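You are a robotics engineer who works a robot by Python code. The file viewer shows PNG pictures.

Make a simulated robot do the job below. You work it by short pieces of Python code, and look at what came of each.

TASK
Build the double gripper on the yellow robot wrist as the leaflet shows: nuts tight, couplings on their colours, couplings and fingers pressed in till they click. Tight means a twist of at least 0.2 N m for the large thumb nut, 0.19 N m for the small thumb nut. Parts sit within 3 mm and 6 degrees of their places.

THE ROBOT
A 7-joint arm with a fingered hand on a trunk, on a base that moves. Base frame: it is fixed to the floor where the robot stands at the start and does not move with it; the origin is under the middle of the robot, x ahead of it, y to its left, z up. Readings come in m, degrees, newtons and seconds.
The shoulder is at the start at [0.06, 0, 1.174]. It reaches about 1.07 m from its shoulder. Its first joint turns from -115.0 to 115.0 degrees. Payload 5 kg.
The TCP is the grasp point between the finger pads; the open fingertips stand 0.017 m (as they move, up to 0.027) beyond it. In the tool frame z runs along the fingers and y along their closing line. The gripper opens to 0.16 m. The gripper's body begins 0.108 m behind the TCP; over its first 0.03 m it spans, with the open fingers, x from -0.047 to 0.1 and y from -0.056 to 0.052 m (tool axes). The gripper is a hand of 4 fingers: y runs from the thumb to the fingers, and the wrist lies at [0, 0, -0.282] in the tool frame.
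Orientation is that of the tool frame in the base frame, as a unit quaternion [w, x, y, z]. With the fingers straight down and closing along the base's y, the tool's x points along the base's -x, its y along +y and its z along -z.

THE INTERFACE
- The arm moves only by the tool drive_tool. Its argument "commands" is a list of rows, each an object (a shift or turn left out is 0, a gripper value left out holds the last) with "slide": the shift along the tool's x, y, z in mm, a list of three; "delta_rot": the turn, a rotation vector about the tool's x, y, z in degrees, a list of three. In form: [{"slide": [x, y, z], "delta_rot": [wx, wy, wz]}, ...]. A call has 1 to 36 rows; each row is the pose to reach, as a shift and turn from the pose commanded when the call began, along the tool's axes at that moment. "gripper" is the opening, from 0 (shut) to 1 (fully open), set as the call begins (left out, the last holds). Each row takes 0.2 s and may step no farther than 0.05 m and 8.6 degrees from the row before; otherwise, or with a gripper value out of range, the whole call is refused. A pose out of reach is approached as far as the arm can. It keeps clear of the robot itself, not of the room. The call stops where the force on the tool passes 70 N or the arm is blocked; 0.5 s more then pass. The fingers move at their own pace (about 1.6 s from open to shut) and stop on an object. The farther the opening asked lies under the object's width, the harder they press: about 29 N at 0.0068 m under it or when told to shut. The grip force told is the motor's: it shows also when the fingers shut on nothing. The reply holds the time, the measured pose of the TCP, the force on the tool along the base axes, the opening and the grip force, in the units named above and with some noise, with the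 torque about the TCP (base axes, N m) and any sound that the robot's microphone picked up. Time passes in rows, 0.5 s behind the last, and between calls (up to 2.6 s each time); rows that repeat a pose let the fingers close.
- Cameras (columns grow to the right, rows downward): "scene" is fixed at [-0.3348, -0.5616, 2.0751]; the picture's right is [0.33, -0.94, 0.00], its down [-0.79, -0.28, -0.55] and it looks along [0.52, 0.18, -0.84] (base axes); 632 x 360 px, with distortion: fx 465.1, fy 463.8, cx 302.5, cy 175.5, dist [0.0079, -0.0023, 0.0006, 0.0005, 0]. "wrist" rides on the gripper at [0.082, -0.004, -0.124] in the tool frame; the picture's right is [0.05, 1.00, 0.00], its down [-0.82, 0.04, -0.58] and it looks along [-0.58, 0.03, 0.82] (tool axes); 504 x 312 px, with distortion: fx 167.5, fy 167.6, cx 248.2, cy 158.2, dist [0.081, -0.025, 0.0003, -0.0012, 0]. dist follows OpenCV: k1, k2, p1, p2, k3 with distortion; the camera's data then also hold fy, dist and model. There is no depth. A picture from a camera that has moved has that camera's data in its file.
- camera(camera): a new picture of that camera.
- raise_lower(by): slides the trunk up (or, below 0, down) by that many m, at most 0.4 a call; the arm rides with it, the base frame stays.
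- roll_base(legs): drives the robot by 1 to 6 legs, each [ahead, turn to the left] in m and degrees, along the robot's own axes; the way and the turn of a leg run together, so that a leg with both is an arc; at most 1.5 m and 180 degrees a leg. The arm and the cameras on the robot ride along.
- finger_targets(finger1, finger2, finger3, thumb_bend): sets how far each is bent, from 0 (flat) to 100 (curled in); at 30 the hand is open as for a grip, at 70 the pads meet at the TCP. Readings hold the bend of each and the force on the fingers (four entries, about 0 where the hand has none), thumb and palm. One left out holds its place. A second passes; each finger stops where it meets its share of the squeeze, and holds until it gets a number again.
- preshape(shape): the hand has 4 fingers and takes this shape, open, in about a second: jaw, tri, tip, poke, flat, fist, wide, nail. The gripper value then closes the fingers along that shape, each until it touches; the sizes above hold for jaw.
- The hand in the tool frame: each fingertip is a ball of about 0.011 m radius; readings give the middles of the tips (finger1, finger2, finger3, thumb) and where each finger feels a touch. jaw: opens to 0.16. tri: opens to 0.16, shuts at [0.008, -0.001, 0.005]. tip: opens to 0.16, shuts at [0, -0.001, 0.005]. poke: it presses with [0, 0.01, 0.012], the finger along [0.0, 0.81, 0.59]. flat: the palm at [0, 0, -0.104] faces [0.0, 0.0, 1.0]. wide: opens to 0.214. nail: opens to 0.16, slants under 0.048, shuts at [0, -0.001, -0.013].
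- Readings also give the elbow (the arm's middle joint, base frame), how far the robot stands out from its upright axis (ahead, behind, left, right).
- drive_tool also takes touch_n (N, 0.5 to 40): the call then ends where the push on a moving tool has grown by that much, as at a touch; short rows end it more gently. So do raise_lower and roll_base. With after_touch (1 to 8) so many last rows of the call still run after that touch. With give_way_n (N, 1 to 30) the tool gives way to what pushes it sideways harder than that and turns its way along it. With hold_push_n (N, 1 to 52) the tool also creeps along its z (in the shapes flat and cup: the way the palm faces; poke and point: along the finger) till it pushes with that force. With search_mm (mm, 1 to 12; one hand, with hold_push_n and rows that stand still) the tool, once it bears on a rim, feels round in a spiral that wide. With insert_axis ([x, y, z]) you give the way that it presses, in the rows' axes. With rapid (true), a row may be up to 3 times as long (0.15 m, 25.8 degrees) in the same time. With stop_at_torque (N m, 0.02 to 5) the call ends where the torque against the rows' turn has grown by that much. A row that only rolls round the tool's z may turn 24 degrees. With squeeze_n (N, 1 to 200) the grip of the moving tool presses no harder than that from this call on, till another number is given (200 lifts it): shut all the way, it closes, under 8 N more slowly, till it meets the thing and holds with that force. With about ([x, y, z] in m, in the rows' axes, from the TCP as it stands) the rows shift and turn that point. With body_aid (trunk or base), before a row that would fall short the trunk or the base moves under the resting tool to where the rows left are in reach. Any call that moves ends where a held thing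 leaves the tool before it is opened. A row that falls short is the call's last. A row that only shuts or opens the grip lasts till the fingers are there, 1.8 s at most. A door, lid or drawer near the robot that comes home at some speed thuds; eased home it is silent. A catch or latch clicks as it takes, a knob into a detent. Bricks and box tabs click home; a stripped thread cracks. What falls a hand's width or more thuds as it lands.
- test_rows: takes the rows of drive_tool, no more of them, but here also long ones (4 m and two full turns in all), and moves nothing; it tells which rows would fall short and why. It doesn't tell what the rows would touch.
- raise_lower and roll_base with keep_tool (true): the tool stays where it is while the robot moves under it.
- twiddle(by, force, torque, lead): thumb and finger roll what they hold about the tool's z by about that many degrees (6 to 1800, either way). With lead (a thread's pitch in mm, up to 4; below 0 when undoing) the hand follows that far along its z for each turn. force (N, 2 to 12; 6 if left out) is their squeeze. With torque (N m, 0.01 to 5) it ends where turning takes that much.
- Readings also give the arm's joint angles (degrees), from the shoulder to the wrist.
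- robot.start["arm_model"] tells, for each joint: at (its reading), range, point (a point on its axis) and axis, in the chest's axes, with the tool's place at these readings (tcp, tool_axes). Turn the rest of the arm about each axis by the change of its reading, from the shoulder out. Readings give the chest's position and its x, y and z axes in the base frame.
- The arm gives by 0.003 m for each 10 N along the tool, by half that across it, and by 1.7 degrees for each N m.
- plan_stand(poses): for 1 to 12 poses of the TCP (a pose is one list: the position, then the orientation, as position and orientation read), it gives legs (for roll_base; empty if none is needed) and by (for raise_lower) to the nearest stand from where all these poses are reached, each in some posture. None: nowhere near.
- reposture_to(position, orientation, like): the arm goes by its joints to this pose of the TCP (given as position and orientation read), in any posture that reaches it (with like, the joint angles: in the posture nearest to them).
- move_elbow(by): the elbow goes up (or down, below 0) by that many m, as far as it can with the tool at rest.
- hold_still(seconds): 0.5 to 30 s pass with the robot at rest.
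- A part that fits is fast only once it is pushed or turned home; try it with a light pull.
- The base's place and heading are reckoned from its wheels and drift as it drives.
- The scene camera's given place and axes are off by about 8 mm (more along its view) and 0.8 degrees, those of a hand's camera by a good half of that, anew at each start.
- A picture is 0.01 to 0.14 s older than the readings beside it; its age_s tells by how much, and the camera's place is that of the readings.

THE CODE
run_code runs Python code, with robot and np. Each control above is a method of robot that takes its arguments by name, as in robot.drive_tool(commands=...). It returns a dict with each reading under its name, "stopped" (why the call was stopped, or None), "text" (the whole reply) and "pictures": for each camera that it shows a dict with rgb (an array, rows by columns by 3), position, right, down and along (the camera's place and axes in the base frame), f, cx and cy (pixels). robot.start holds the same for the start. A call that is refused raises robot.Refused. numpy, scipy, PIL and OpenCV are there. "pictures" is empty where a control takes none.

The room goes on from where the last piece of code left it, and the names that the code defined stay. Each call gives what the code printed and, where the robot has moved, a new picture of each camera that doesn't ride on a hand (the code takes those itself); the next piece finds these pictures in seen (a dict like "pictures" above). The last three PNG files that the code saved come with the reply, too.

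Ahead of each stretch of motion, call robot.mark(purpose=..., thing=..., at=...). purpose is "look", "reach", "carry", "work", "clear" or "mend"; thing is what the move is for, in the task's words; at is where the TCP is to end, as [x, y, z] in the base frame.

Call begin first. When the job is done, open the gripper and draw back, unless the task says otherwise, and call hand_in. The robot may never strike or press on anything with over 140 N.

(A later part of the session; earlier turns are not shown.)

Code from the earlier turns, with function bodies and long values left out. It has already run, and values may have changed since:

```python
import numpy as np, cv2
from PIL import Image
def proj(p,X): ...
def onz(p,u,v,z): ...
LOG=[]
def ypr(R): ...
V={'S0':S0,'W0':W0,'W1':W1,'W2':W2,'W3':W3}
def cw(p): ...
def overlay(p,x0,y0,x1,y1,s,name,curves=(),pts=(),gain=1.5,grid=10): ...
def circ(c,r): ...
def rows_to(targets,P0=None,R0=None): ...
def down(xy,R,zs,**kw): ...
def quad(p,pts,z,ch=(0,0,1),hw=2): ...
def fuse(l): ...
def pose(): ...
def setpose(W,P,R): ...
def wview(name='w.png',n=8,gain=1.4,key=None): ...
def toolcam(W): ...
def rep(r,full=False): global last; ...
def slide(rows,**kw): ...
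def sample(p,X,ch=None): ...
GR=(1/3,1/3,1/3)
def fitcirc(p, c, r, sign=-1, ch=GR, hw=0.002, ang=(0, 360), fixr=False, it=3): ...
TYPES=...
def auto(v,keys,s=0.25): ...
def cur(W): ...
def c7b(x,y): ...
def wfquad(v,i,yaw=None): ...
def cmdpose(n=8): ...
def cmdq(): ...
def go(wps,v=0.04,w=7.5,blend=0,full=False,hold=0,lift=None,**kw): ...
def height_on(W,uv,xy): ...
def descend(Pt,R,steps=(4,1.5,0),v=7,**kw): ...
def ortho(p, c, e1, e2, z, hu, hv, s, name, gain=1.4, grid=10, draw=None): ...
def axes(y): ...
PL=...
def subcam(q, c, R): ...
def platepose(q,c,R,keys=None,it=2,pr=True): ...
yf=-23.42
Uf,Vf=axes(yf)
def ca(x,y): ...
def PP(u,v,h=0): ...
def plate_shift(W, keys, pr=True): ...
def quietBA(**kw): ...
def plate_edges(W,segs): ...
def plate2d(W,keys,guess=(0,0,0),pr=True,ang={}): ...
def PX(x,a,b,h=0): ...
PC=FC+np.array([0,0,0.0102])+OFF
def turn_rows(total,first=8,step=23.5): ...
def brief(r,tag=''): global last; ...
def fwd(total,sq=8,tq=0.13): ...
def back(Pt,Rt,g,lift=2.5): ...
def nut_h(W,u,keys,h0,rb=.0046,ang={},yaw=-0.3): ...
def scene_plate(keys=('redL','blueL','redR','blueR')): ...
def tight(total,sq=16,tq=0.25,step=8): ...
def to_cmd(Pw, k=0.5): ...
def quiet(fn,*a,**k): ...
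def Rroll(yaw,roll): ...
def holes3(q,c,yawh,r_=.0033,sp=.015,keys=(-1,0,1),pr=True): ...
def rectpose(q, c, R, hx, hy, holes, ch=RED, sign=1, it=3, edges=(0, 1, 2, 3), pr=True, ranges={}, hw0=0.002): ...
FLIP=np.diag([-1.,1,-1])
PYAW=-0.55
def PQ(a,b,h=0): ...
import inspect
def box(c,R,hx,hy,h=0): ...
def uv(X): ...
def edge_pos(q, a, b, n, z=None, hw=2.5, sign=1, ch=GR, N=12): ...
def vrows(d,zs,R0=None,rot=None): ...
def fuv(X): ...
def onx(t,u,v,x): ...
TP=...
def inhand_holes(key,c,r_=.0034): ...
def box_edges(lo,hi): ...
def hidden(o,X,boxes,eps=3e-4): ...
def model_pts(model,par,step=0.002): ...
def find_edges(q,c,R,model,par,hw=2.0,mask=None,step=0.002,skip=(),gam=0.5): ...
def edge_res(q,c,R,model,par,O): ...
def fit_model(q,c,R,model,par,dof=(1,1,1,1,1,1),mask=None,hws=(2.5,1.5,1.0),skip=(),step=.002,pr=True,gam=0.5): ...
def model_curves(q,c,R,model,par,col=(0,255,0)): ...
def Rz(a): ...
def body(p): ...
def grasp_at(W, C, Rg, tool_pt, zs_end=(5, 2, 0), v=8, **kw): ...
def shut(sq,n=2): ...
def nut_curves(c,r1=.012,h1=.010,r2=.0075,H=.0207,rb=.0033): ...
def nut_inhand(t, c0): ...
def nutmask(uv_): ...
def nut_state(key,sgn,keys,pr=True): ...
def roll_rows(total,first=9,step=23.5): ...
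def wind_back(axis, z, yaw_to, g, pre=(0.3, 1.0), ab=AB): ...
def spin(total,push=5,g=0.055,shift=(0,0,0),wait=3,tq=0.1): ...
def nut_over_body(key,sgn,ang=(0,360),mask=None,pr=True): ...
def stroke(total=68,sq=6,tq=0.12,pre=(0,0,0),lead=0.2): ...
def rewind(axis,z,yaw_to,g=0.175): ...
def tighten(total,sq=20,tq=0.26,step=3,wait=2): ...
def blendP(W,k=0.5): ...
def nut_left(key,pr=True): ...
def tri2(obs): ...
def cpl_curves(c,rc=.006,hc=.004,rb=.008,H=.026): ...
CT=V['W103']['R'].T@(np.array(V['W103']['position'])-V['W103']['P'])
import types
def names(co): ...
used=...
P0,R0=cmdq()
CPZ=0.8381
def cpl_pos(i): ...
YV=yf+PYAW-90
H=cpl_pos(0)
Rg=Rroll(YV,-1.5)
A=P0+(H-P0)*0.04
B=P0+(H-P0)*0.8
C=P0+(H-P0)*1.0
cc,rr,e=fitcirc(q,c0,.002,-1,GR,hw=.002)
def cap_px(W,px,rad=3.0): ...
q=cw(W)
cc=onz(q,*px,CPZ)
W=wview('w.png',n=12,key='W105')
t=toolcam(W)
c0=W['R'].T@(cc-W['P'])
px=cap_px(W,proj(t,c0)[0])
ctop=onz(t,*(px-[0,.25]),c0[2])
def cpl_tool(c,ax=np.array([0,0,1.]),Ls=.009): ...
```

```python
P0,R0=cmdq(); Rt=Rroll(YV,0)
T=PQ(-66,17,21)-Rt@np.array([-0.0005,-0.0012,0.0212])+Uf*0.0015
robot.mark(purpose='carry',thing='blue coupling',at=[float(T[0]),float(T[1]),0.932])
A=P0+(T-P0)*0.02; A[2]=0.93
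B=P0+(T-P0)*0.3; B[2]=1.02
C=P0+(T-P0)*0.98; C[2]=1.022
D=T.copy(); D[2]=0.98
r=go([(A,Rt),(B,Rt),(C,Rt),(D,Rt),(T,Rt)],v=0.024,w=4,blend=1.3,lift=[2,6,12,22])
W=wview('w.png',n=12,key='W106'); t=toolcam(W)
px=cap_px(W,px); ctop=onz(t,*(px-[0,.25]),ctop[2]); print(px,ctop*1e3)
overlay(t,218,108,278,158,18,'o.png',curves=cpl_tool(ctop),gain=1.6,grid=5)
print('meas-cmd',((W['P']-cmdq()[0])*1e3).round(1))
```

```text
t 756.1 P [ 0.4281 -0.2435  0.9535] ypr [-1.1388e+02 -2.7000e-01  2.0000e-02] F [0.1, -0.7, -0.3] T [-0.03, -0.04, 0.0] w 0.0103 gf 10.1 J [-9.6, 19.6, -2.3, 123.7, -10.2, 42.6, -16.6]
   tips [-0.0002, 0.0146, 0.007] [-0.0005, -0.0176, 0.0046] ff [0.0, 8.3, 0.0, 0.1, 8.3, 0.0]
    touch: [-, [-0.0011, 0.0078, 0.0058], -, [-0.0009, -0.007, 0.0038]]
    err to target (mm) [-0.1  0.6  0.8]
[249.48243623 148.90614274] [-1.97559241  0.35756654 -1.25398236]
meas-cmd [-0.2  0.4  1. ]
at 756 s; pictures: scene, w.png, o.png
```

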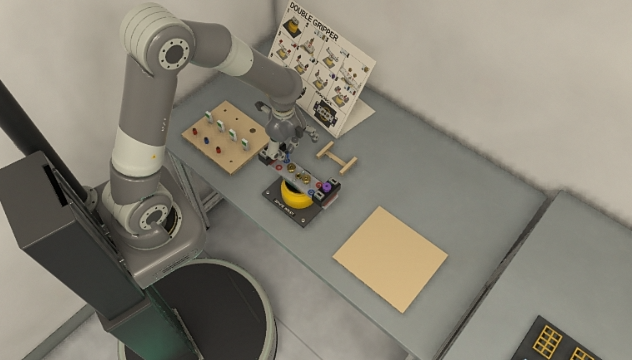

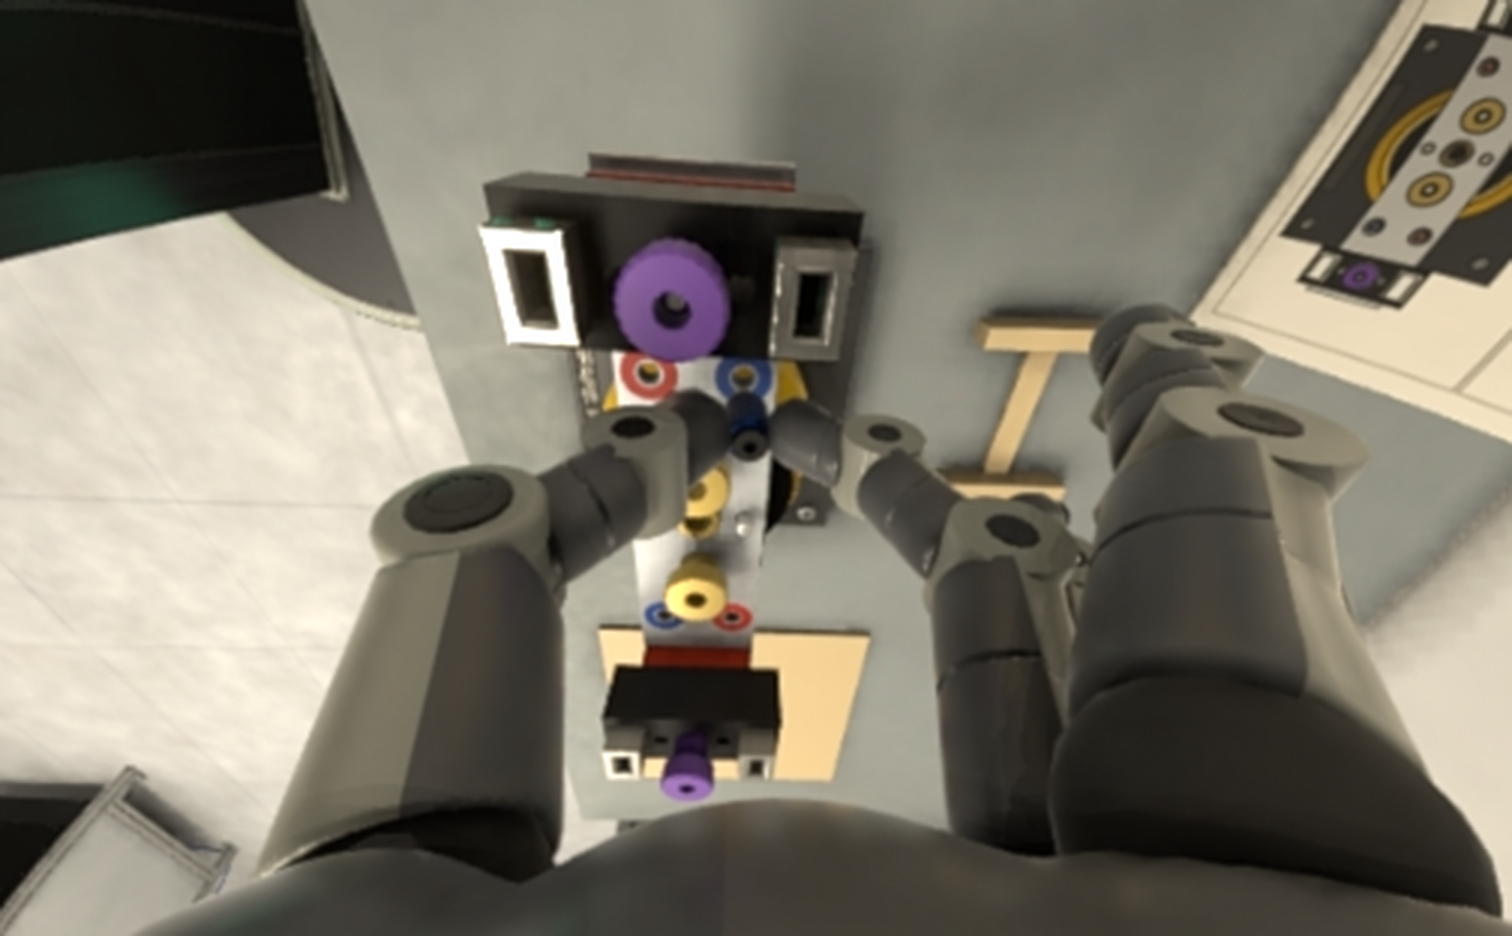

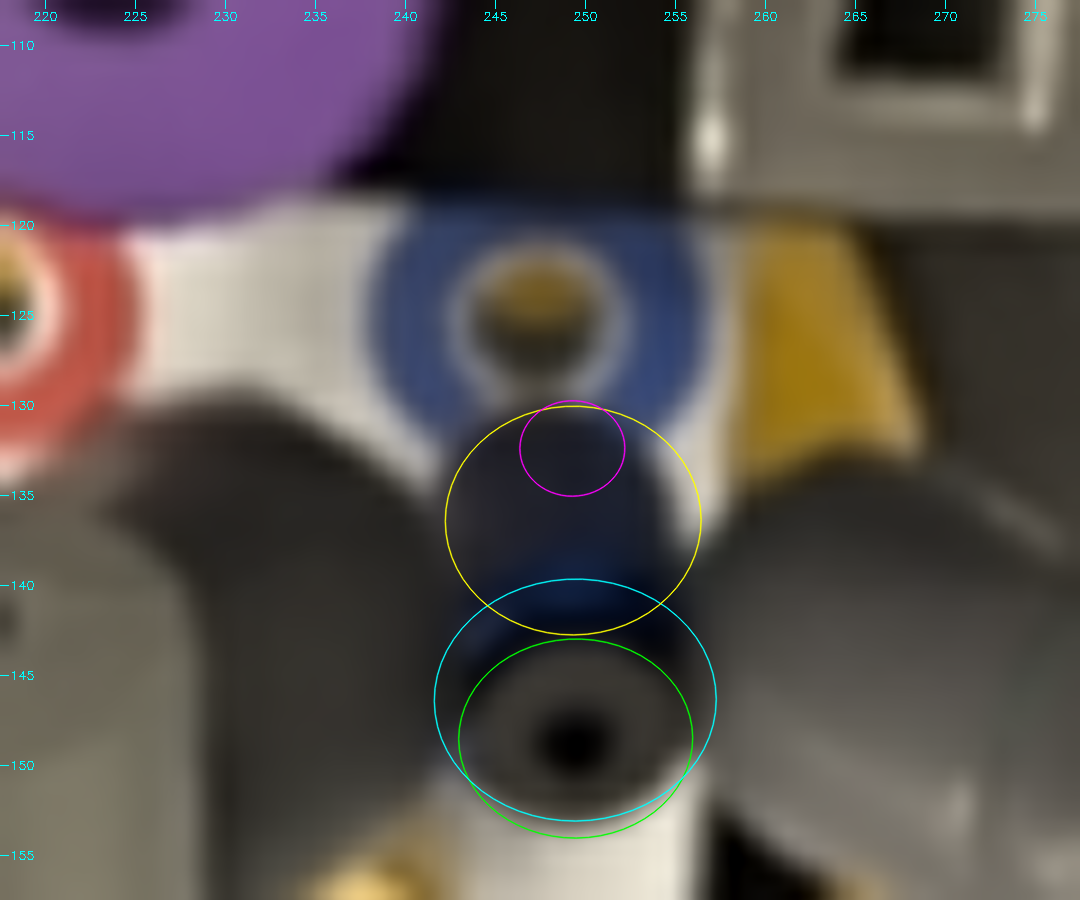

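```python
def ring_at(W,k,angs,pr=True):
    q=cw(W); a,b,r_=PL[k]; c=PQ(a,b)+Uf*0.001
    for hw in(.003,.0015): c,_,e=fitcirc(q,c,.0101,*TYPES[k][1:],hw=hw,ang=angs,fixr=True)
    ci,ri,e2=fitcirc(q,c,.0054,-1,TYPES[k][2],hw=.0012)
    if pr: print(k,'outer',uv(c).round(2)[:2],round(e,2),'inner',uv(ci).round(2)[:2],round(ri*1e3,2),round(e2,2))
    return c,ci
W=V['W106']; q=cw(W)
co,ci=ring_at(W,'blueL',[(yf-45,yf+35),(yf+180-35,yf+180+45)])
cr,cri=ring_at(W,'redL',[(yf-45,yf+20),(yf+180-35,yf+180+60)])
def foot(W,zb,c0,ch=GR,sign=-1,ang=(100,260),r_=.0064):
    s=subcam(toolcam(W),np.array([0,0,zb]),FLIP); b=np.array([-c0[0],c0[1],0])
    for hw in(.002,.001): b,_,e=fitcirc(s,b,r_,sign,ch,hw=hw,ang=ang,fixr=True)
    return np.array([-b[0],b[1],zb]),e
print(foot(W,.0212,[-.0007,-.0008]))
ortho(q,PP(-65,17),Uf,Vf,PC[2],16,16,28,'o.png',gain=1.8,grid=4,draw=[(circ(co,.0101),(0,255,0)),(circ(ci,.0036),(255,0,255))]);
```

```text
blueL outer [-64.77  17.5 ] 0.76 inner [-64.16  16.92] 5.02 0.33
redL outer [-65.22 -17.18] 0.34 inner [-65.6  -17.08] 5.23 0.29
(array([-0.00132356, -0.0007814 ,  0.0212    ]), 0.25500433711014703)
at 756 s; pictures: o.png
```

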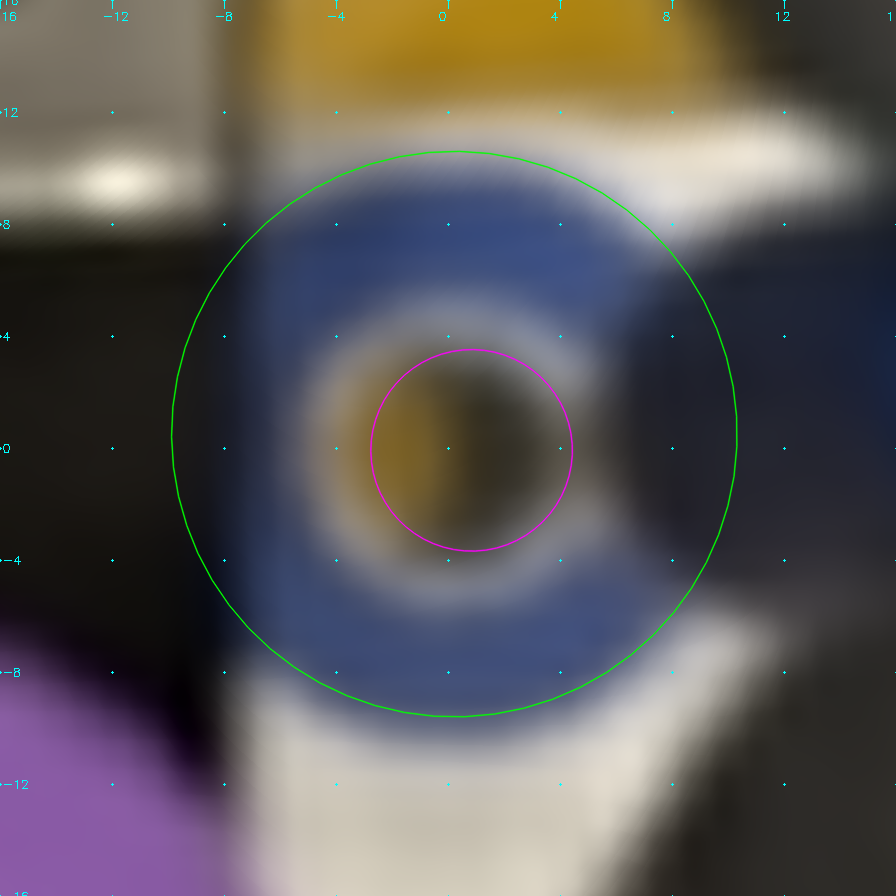

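```python
import inspect
W=wview('w.png',10,key='W107')
print(pose()[0],cmdq()[0],ypr(pose()[1]),ypr(cmdq()[1]))
q=cw(W); P,R=W['P'],W['R'] if 'R' in W else pose()[1]
tip=P+R@np.array([-0.0007,-0.0013,0.030]); print('tip uv',uv(tip))
c,ci=ring_at(W,'blueL',[(0,360)]) if 'blueL' in PL else (None,None)
print(PL.keys())
px=proj(q,PP(-64.8,16.7))[0]; print(px)
x0,y0=int(px[0]-50),int(px[1]-60)
T=lambda X:P+np.atleast_2d(X)@R.T
overlay(q,x0,y0,x0+100,y0+90,12,'a.png',curves=[(circ(PP(-64.8,16.7),.0036),(255,0,0)),(circ(PP(-64.8,16.7),.0101),(255,0,0)),(T(circ([-0.001,-0.0008,0.0212],.007)),(255,255,0)),(T(circ([-0.0015,0.00035,-0.0025],.0057)),(0,255,0))],gain=1.8)
```

```text
[ 0.42809105 -0.24353798  0.95354413] [ 0.42830678 -0.24391449  0.95253158] [-1.1388e+02 -2.7000e-01  2.0000e-02] [-114.04   -0.12   -0.16]
tip uv [-64.53927891  17.21750837  13.05190169]
blueL outer [-64.11  17.19] 0.62 inner [-64.13  16.9 ] 5.04 0.33
dict_keys(['ph_n', 'ph_f', 'ph_l', 'ph_r', 'redL', 'blueL', 'redR', 'blueR'])
[247.2964272  125.62897165]
at 756 s; pictures: scene, w.png, a.png
```

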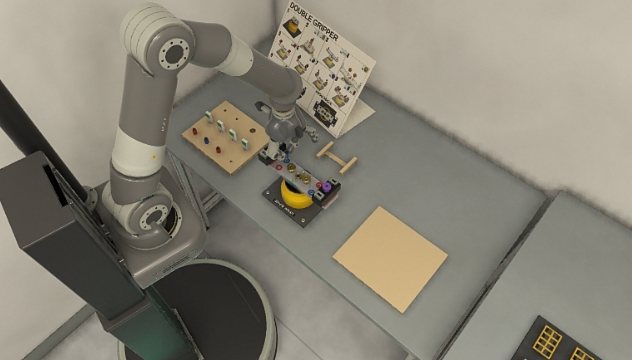

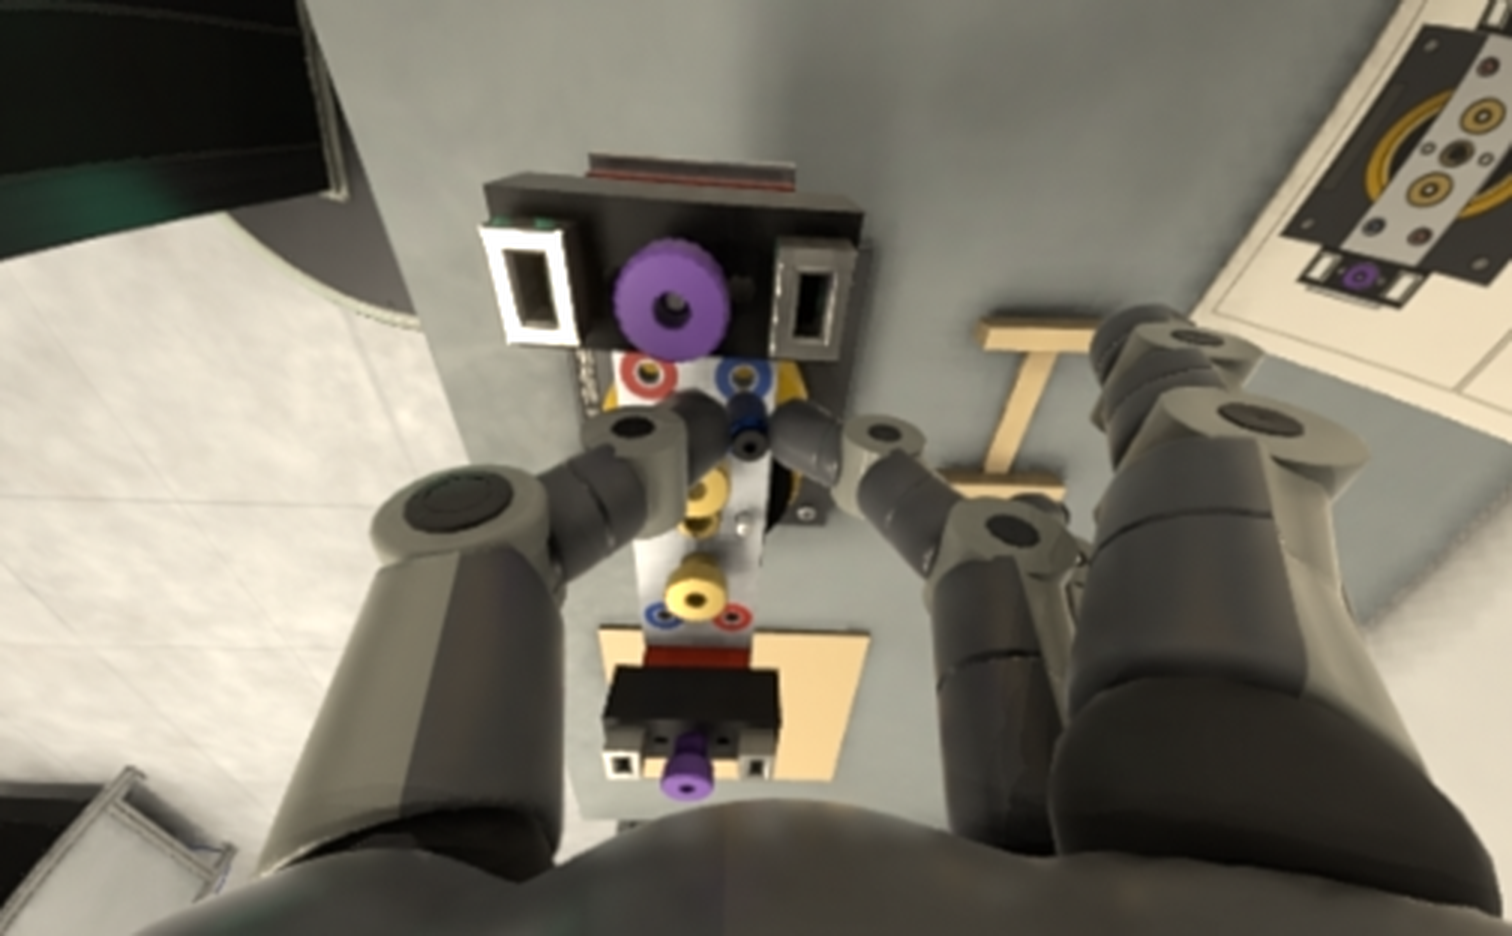

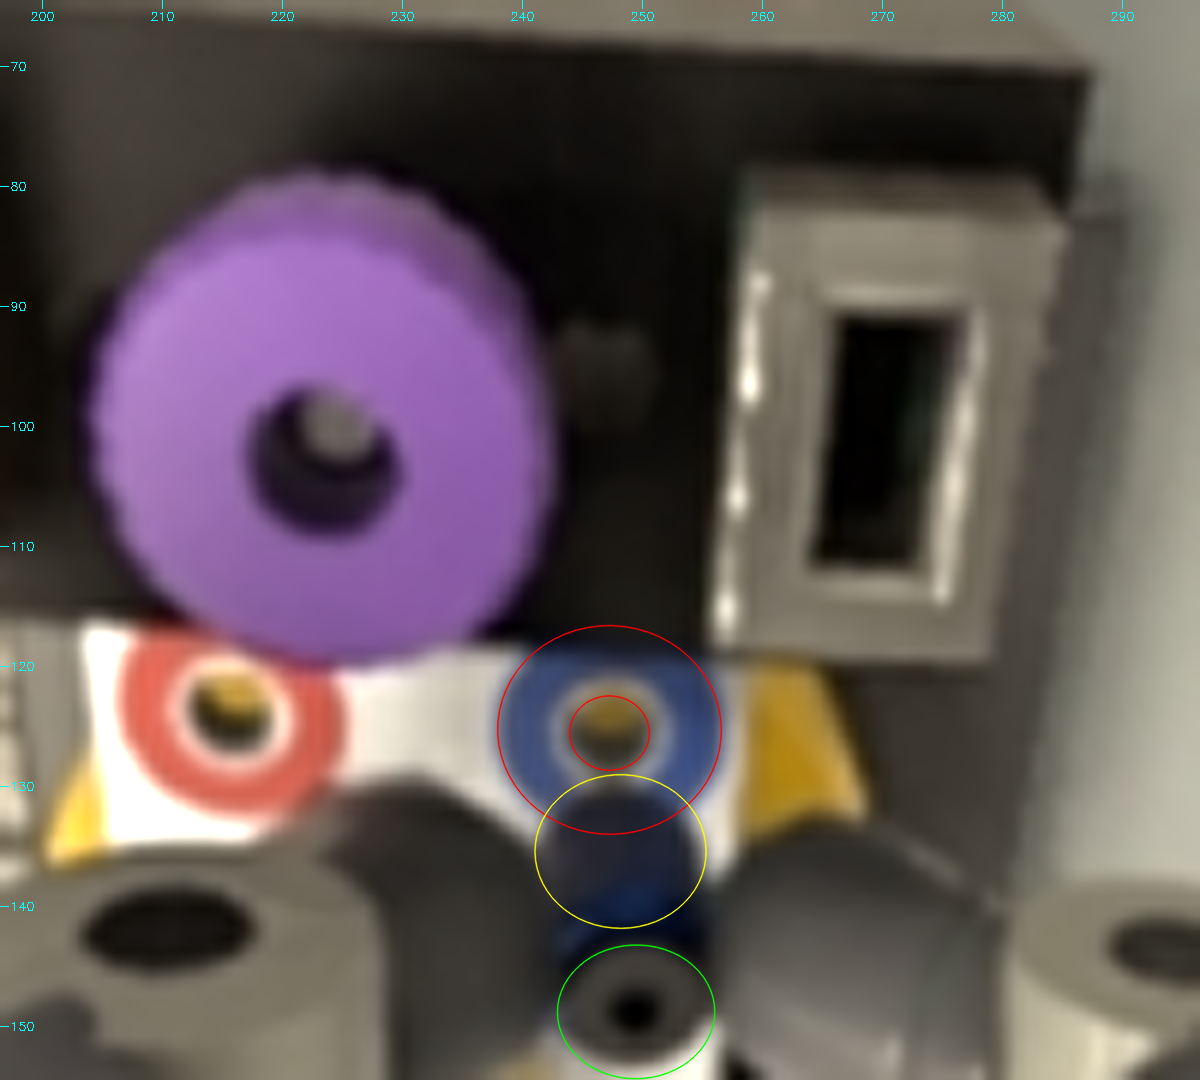

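```python
robot.mark(purpose='carry',thing='blue coupling',at=[0.428,-0.2435,0.932])
P0,R0=cmdq(); tipT=np.array([-0.0007,-0.0013,0.030])
d=Uf*(-0.0003)+Vf*(-0.0003)
rot=np.array([-2.8,-1.0,0])
rows=vrows(d*.5,[3],R0,rot*.5)+vrows(d,[6,8.5,10.5,12,13.5,15,16.5,18,19.5,21,22,23],R0,rot)
r=rep(robot.drive_tool(commands=rows,about=tipT.tolist(),touch_n=2))
W=wview('w.png',8,key='W108'); q=cw(W); P,R=pose()
print('tip',uv(P+R@tipT))
px=proj(q,PP(-64.8,16.7))[0]; x0,y0=int(px[0]-50),int(px[1]-45)
T=lambda X:P+np.atleast_2d(X)@R.T
overlay(q,x0,y0,x0+100,y0+80,12,'a.png',curves=[(circ(PP(-64.8,16.7),.0101),(255,0,0)),(T(circ([-0.001,-0.0008,0.0212],.007)),(255,255,0)),(T(circ([-0.0015,0.00035,-0.0025],.0057)),(0,255,0))],gain=1.8)
```

```text
t 758.5 P [ 0.4282 -0.2423  0.9377] ypr [-114.03   -0.93    2.44] F [0.2, -0.3, -1.0] T [-0.02, -0.02, -0.02] w 0.0109 gf 9.6 J [-10.3, 20.1, -2.5, 126.4, -9.0, 35.9, -13.6]
   tips [-0.0002, 0.0146, 0.007] [-0.0005, -0.0176, 0.0046] ff [0.1, 9.0, 0.0, 0.1, 8.9, 0.1]
    touch: [-, [-0.0015, 0.0075, 0.0048], -, [-0.0005, -0.0062, 0.0045]]
    stopped in row 10: the force on the tool changed by as much as was asked; the commanded pose now lies on the row's line, as far along as the tool got
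tip [-65.33620728  18.1319502   -2.82113766]
at 759 s; pictures: scene, w.png, a.png
```

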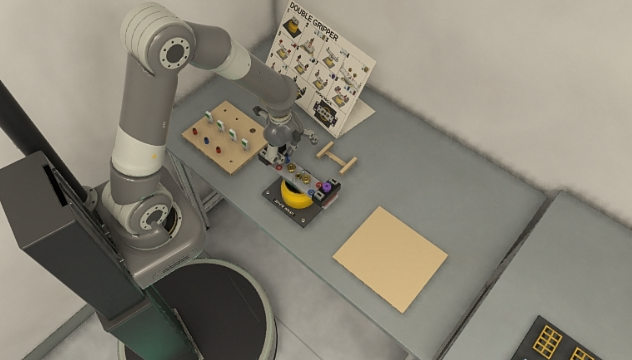

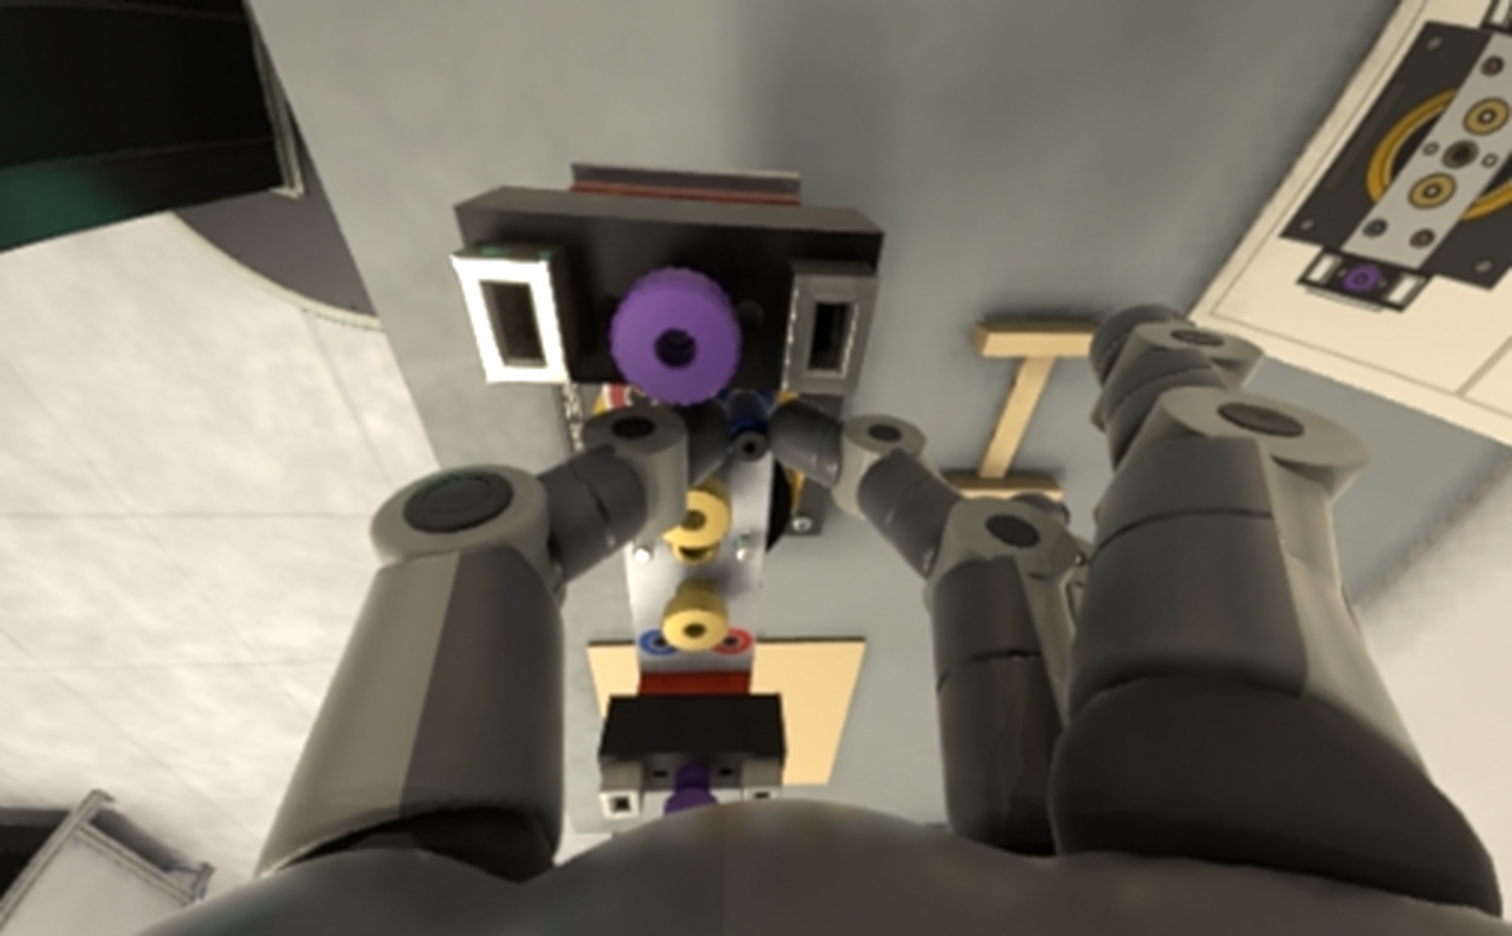

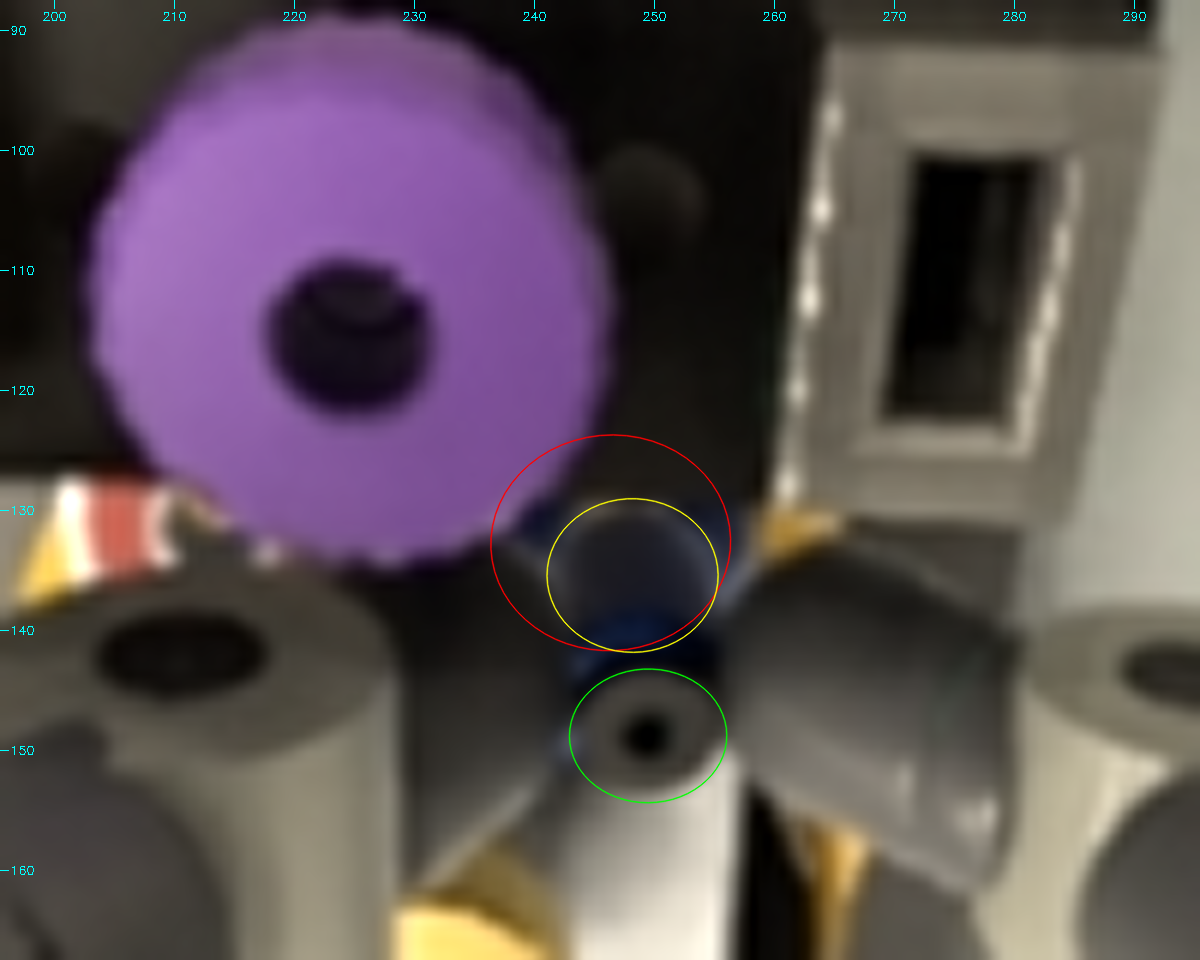

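```python
for l in LOG[-6:]: print(l[0].round(4),l[4])
print(cmdq()[0],ypr(cmdq()[1]))
def hole_c(W,px,z,rad):
    return onz(cw(W),*cap_px(W,px,rad),z)
for k in ['W107','W108']:
    W=V[k]; q=cw(W)
    c,r_,e=fitcirc(q,PP(-106.5,1.6,62),.0045,-1,GR,hw=.002); print(k,'nut hole',uv(c).round(2),round(r_*1e3,2),round(e,2))
    for nm,(a,b) in {'far':(-106.5,32),'near':(-106.5,-29.5)}.items():
        ortho(q,PP(-90,0),Uf,Vf,PC[2]+.0537,45,50,8,None)
ims=[ortho(cw(V[k]),PP(-100,0),Uf,Vf,PC[2]+.0537,30,50,9,None) for k in ['W107','W108']]
Image.fromarray(np.hstack(ims)).save('a.png')
ims=[ortho(cw(V[k]),PP(-65,0),Uf,Vf,PC[2],25,35,13,None,gain=2.0) for k in ['W107','W108']]
Image.fromarray(np.hstack(ims)).save('b.png')
```

```text
[ 0.4288 -0.2004  0.9714] [ 2.7 -1.3 -0.1]
[ 0.4309 -0.0435  0.8628] [ 0. -1.  0.]
[ 0.4314 -0.0437  0.837 ] [ 0.5 -0.1 -0.3]
[ 0.4313 -0.0436  0.8372] [0.8 0.2 0.1]
[ 0.427  -0.2426  0.9538] [ 0.1 -0.7 -0.3]
[ 0.4276 -0.2422  0.9385] [ 0.2 -0.3 -1. ]
[ 0.42700102 -0.24259877  0.93789656] [-113.95   -1.08    2.64]
W107 nut hole [-107.59    0.48   62.  ] 3.91 0.14
W108 nut hole [-107.78    1.34   62.  ] 3.74 0.11
at 759 s; pictures: scene, a.png, b.png
```

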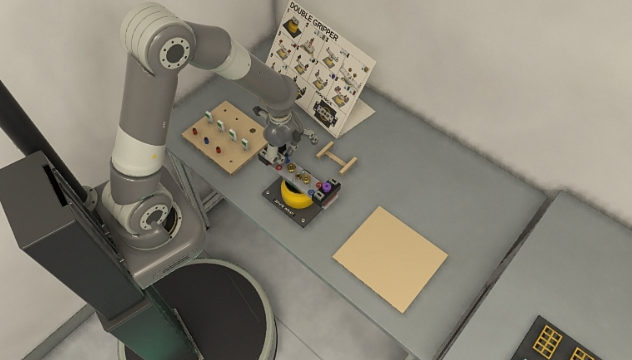

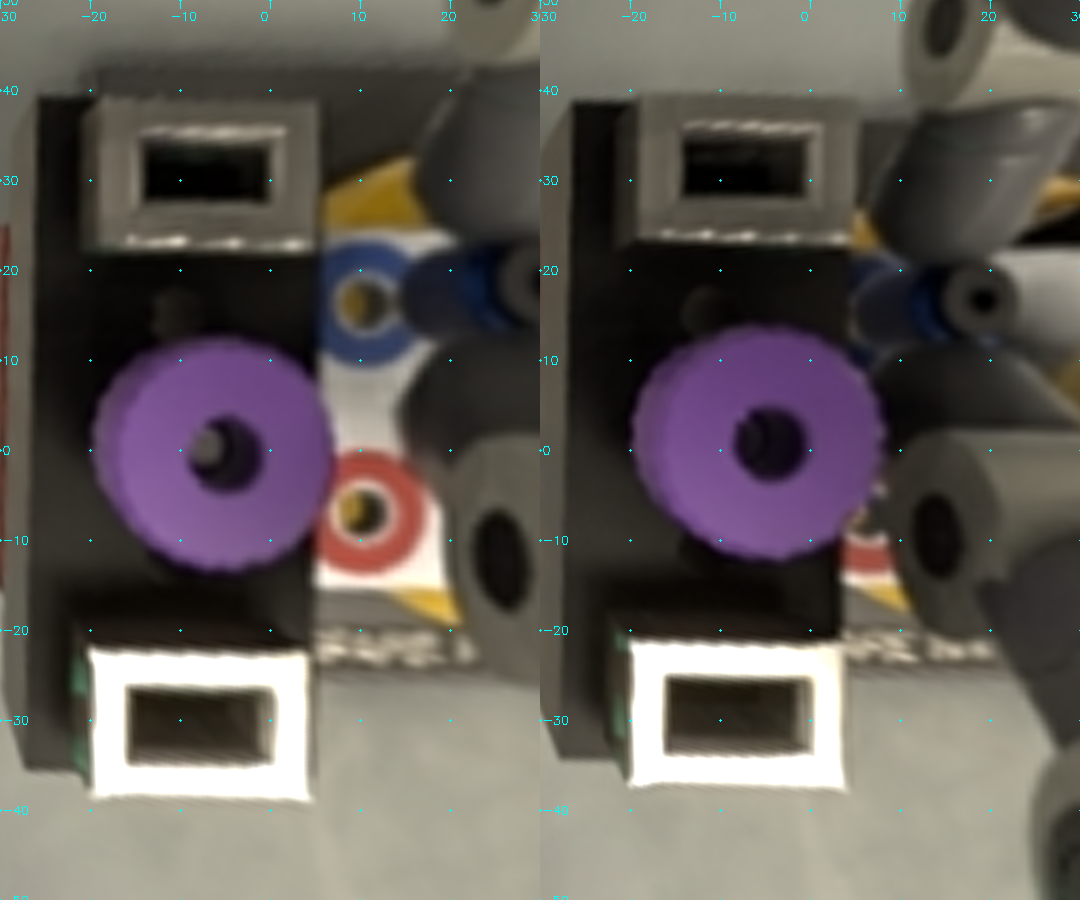

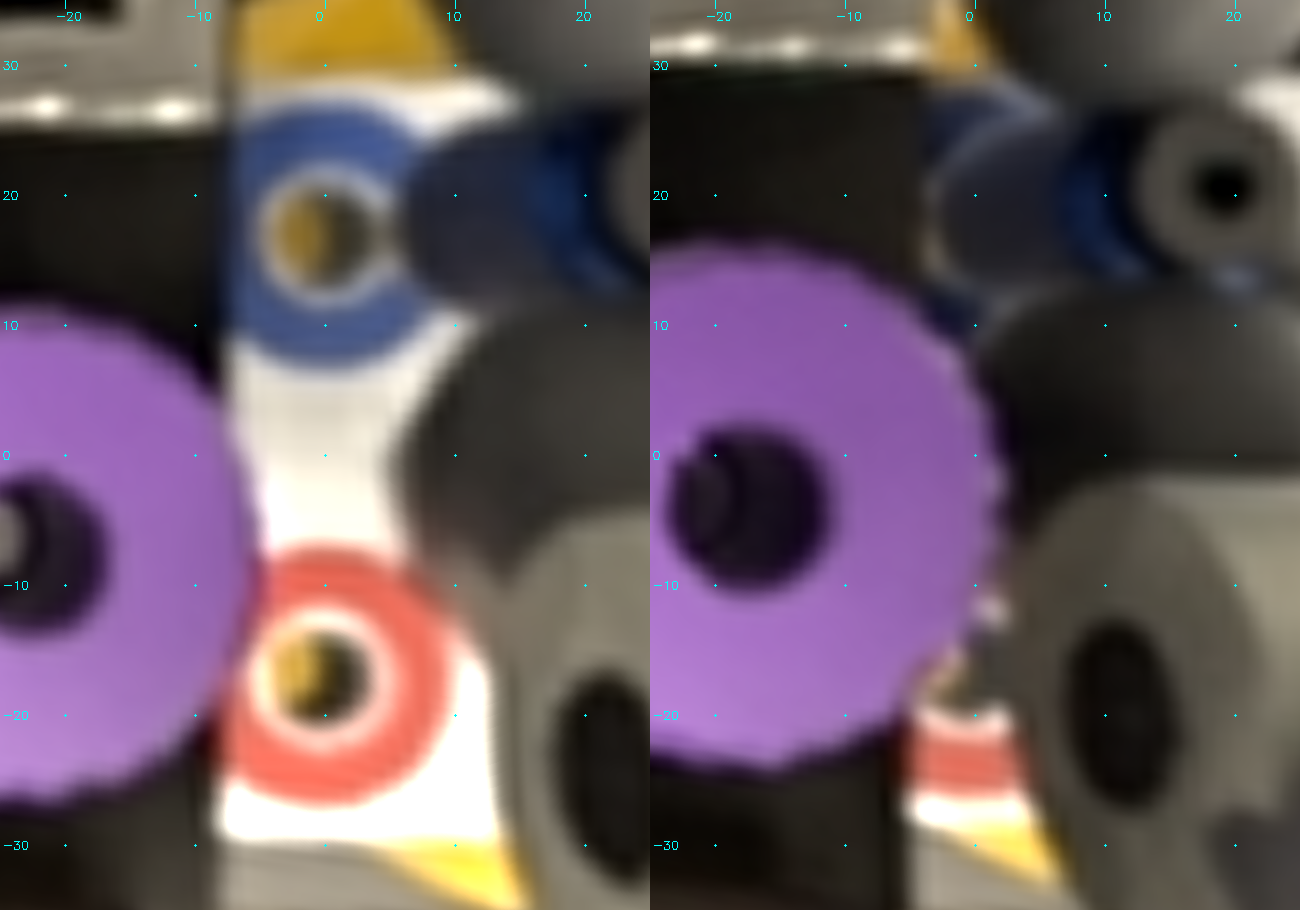

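```python
robot.mark(purpose='work',thing='blue coupling',at=[0.428,-0.2425,0.931])
r=rep(robot.drive_tool(commands=vrows(np.zeros(3),[0.5,1.5,2.5,3.5,4.5,5.5,6.5,7.5,8.5,9.5,10.5]),gripper=0,squeeze_n=20,touch_n=9))
def cview(key,c=(-64.8,17),cap=(-0.0015,0.00035,-0.0025),base=(-0.001,-0.0008,0.0212)):
    W=wview('w.png',8,key=key); q=cw(W); P,R=pose()
    px=proj(q,PP(*c))[0]; x0,y0=int(px[0]-50),int(px[1]-40)
    T=lambda X:P+np.atleast_2d(X)@R.T
    overlay(q,x0,y0,x0+100,y0+80,12,'a.png',curves=[(circ(PP(*c),.0101),(255,0,0)),(T(circ(base,.007)),(255,255,0)),(T(circ(cap,.0057)),(0,255,0))],gain=1.8)
    print('base',uv(P+R@np.array(base)).round(1)); return W
W=cview('W109')
```

```text
t 760.7 P [ 0.428  -0.2429  0.9341] ypr [-114.05   -0.92    2.48] F [-0.7, 0.2, 2.1] T [0.04, 0.05, 0.02] w 0.0104 gf 20.4 J [-10.3, 20.6, -2.4, 126.4, -8.9, 35.4, -13.5]
   tips [-0.0002, 0.0146, 0.007] [0.0005, -0.0158, 0.0043] ff [0.0, 17.9, 0.0, 0.0, 18.6, 0.0]
    touch: [-, [-0.0015, 0.0063, 0.0046], -, [-0.0007, -0.0064, 0.0037]]
    stopped in row 8: the force on the tool changed by as much as was asked; the commanded pose now lies on the row's line, as far along as the tool got
base [-64.6  18.3   2.4]
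at 761 s; pictures: scene, w.png, a.png
```

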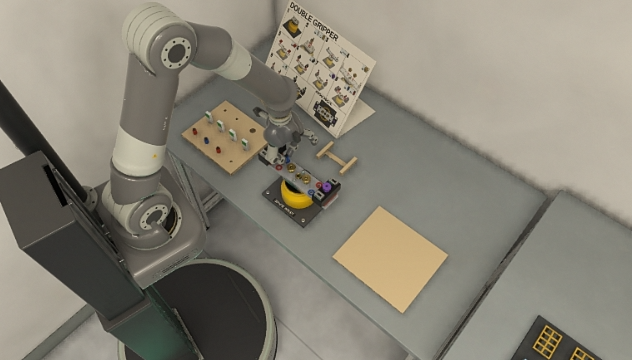

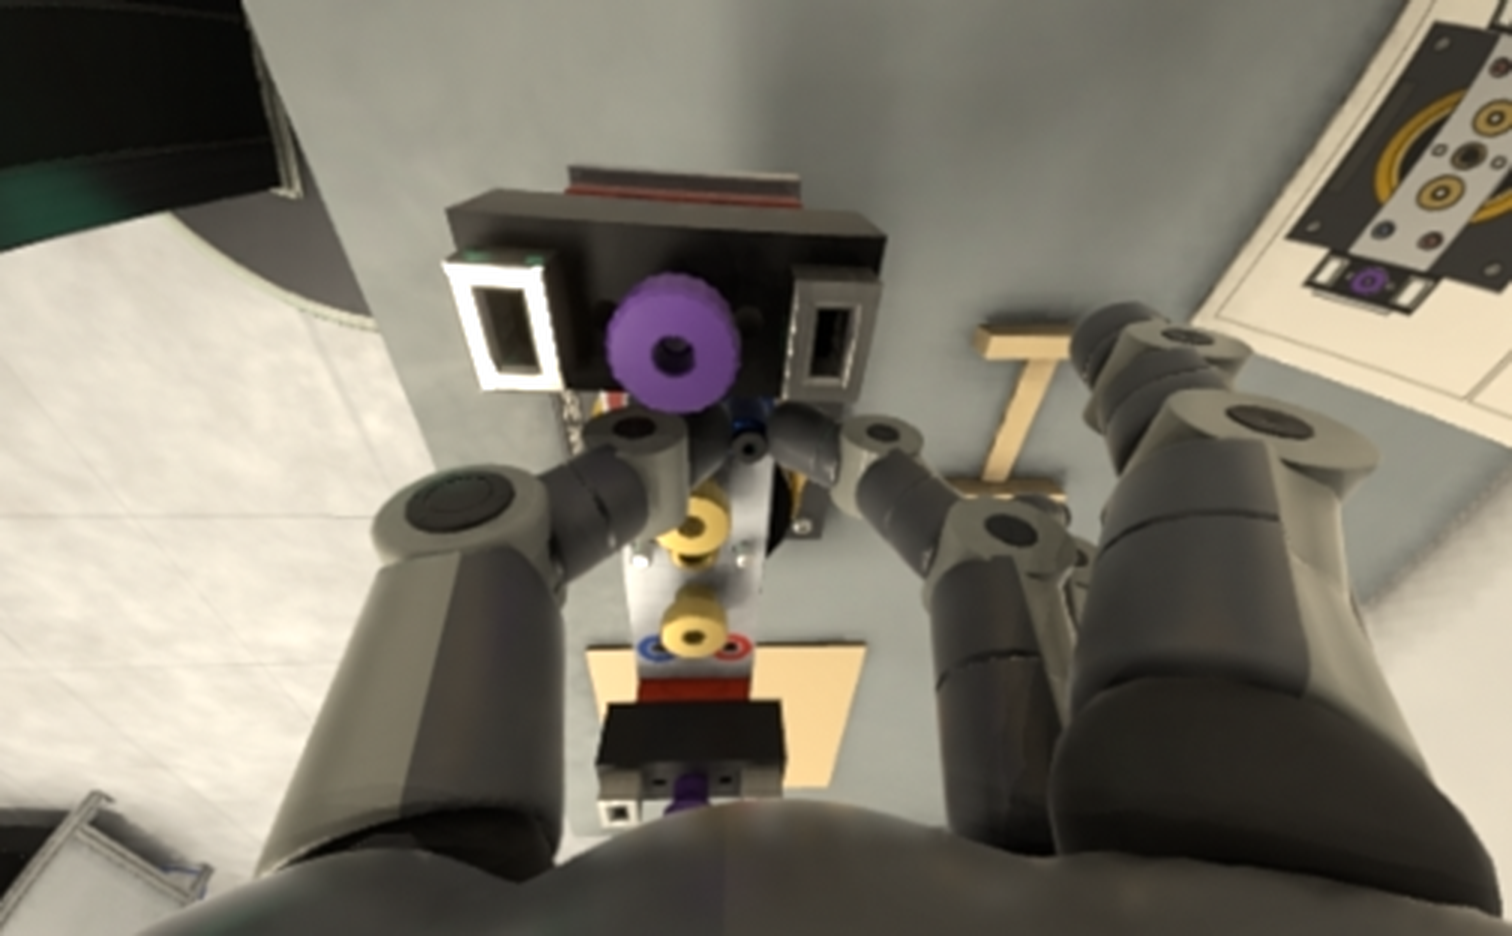

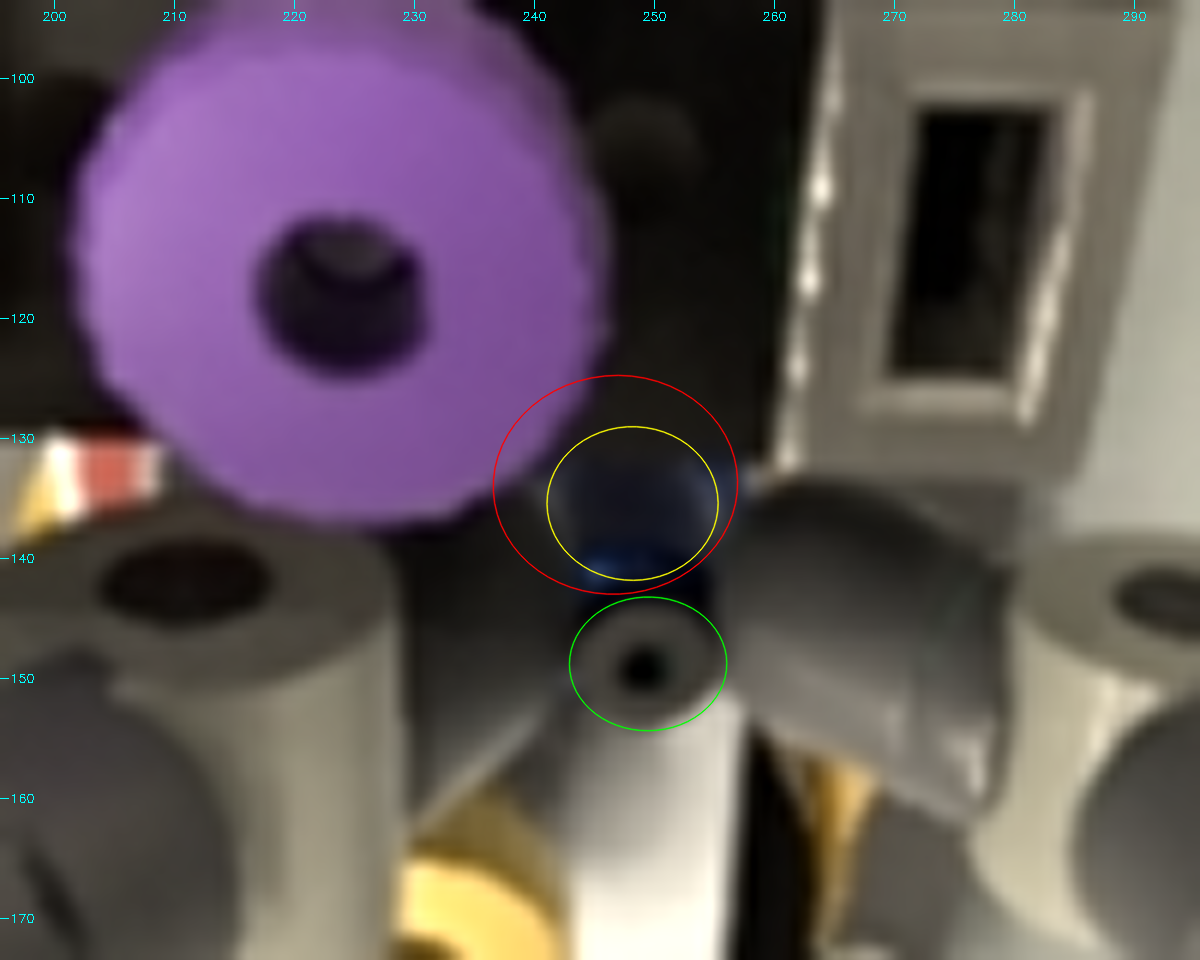

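```python
r=rep(robot.drive_tool(commands=vrows(np.zeros(3),[1,2,3,4,5,6,7,8,9,10]),gripper=0,squeeze_n=28,touch_n=20),full=True)
print(pose()[0],cmdq()[0])
W=cview('W110')
```

```text
time: 762.9
position: [0.4269, -0.2438, 0.93]
orientation: [0.024, 0.838, 0.545, 0.006]
ft_force: [-2.8, 2.2, 14.6]
ft_torque: [0.04, -0.02, -0.04]
grip_width: 0.0116
grip_force: 28.0
shape: tip
bend: [27.0, 69.0, 26.0, 68.0]
finger forces: [0.0, 28.8, 0.0, 0.1, 31.9, 0.0]
fingertips: [[0.0308, 0.0954, 0.0053], [-0.0001, 0.0144, 0.0045], [-0.0307, 0.0947, 0.0044], [0.0002, -0.0167, 0.003]]
touch: [-, [-0.0009, 0.0082, 0.0049], -, [-0.0012, -0.007, 0.0042]]
joint angles: [-10.2, 21.4, -2.4, 126.5, -8.5, 34.2, -13.2]
elbow: [0.2073, -0.1139, 1.5218]
joints allow a turn about the tool's z of: [280.0, -200.0]
trunk travel left (down, up): [-0.785, 0.205]
robot x, y, heading: [-0.0026, -0.001, -36.1]
stands out: [0.603, 0.302, 0.345, 0.345]
chest position: [-0.0019, 0.0008, 1.1767]
chest axes: [[0.8069, -0.5906, 0.0008], [0.5906, 0.8069, 0.0], [-0.0007, 0.0005, 1.0]]
heard: snap
[ 0.4279566  -0.24298736  0.93002232] [ 0.42680078 -0.24276551  0.92420433]
base [-64.5  18.3  -1.7]
at 763 s; pictures: scene, w.png, a.png
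```

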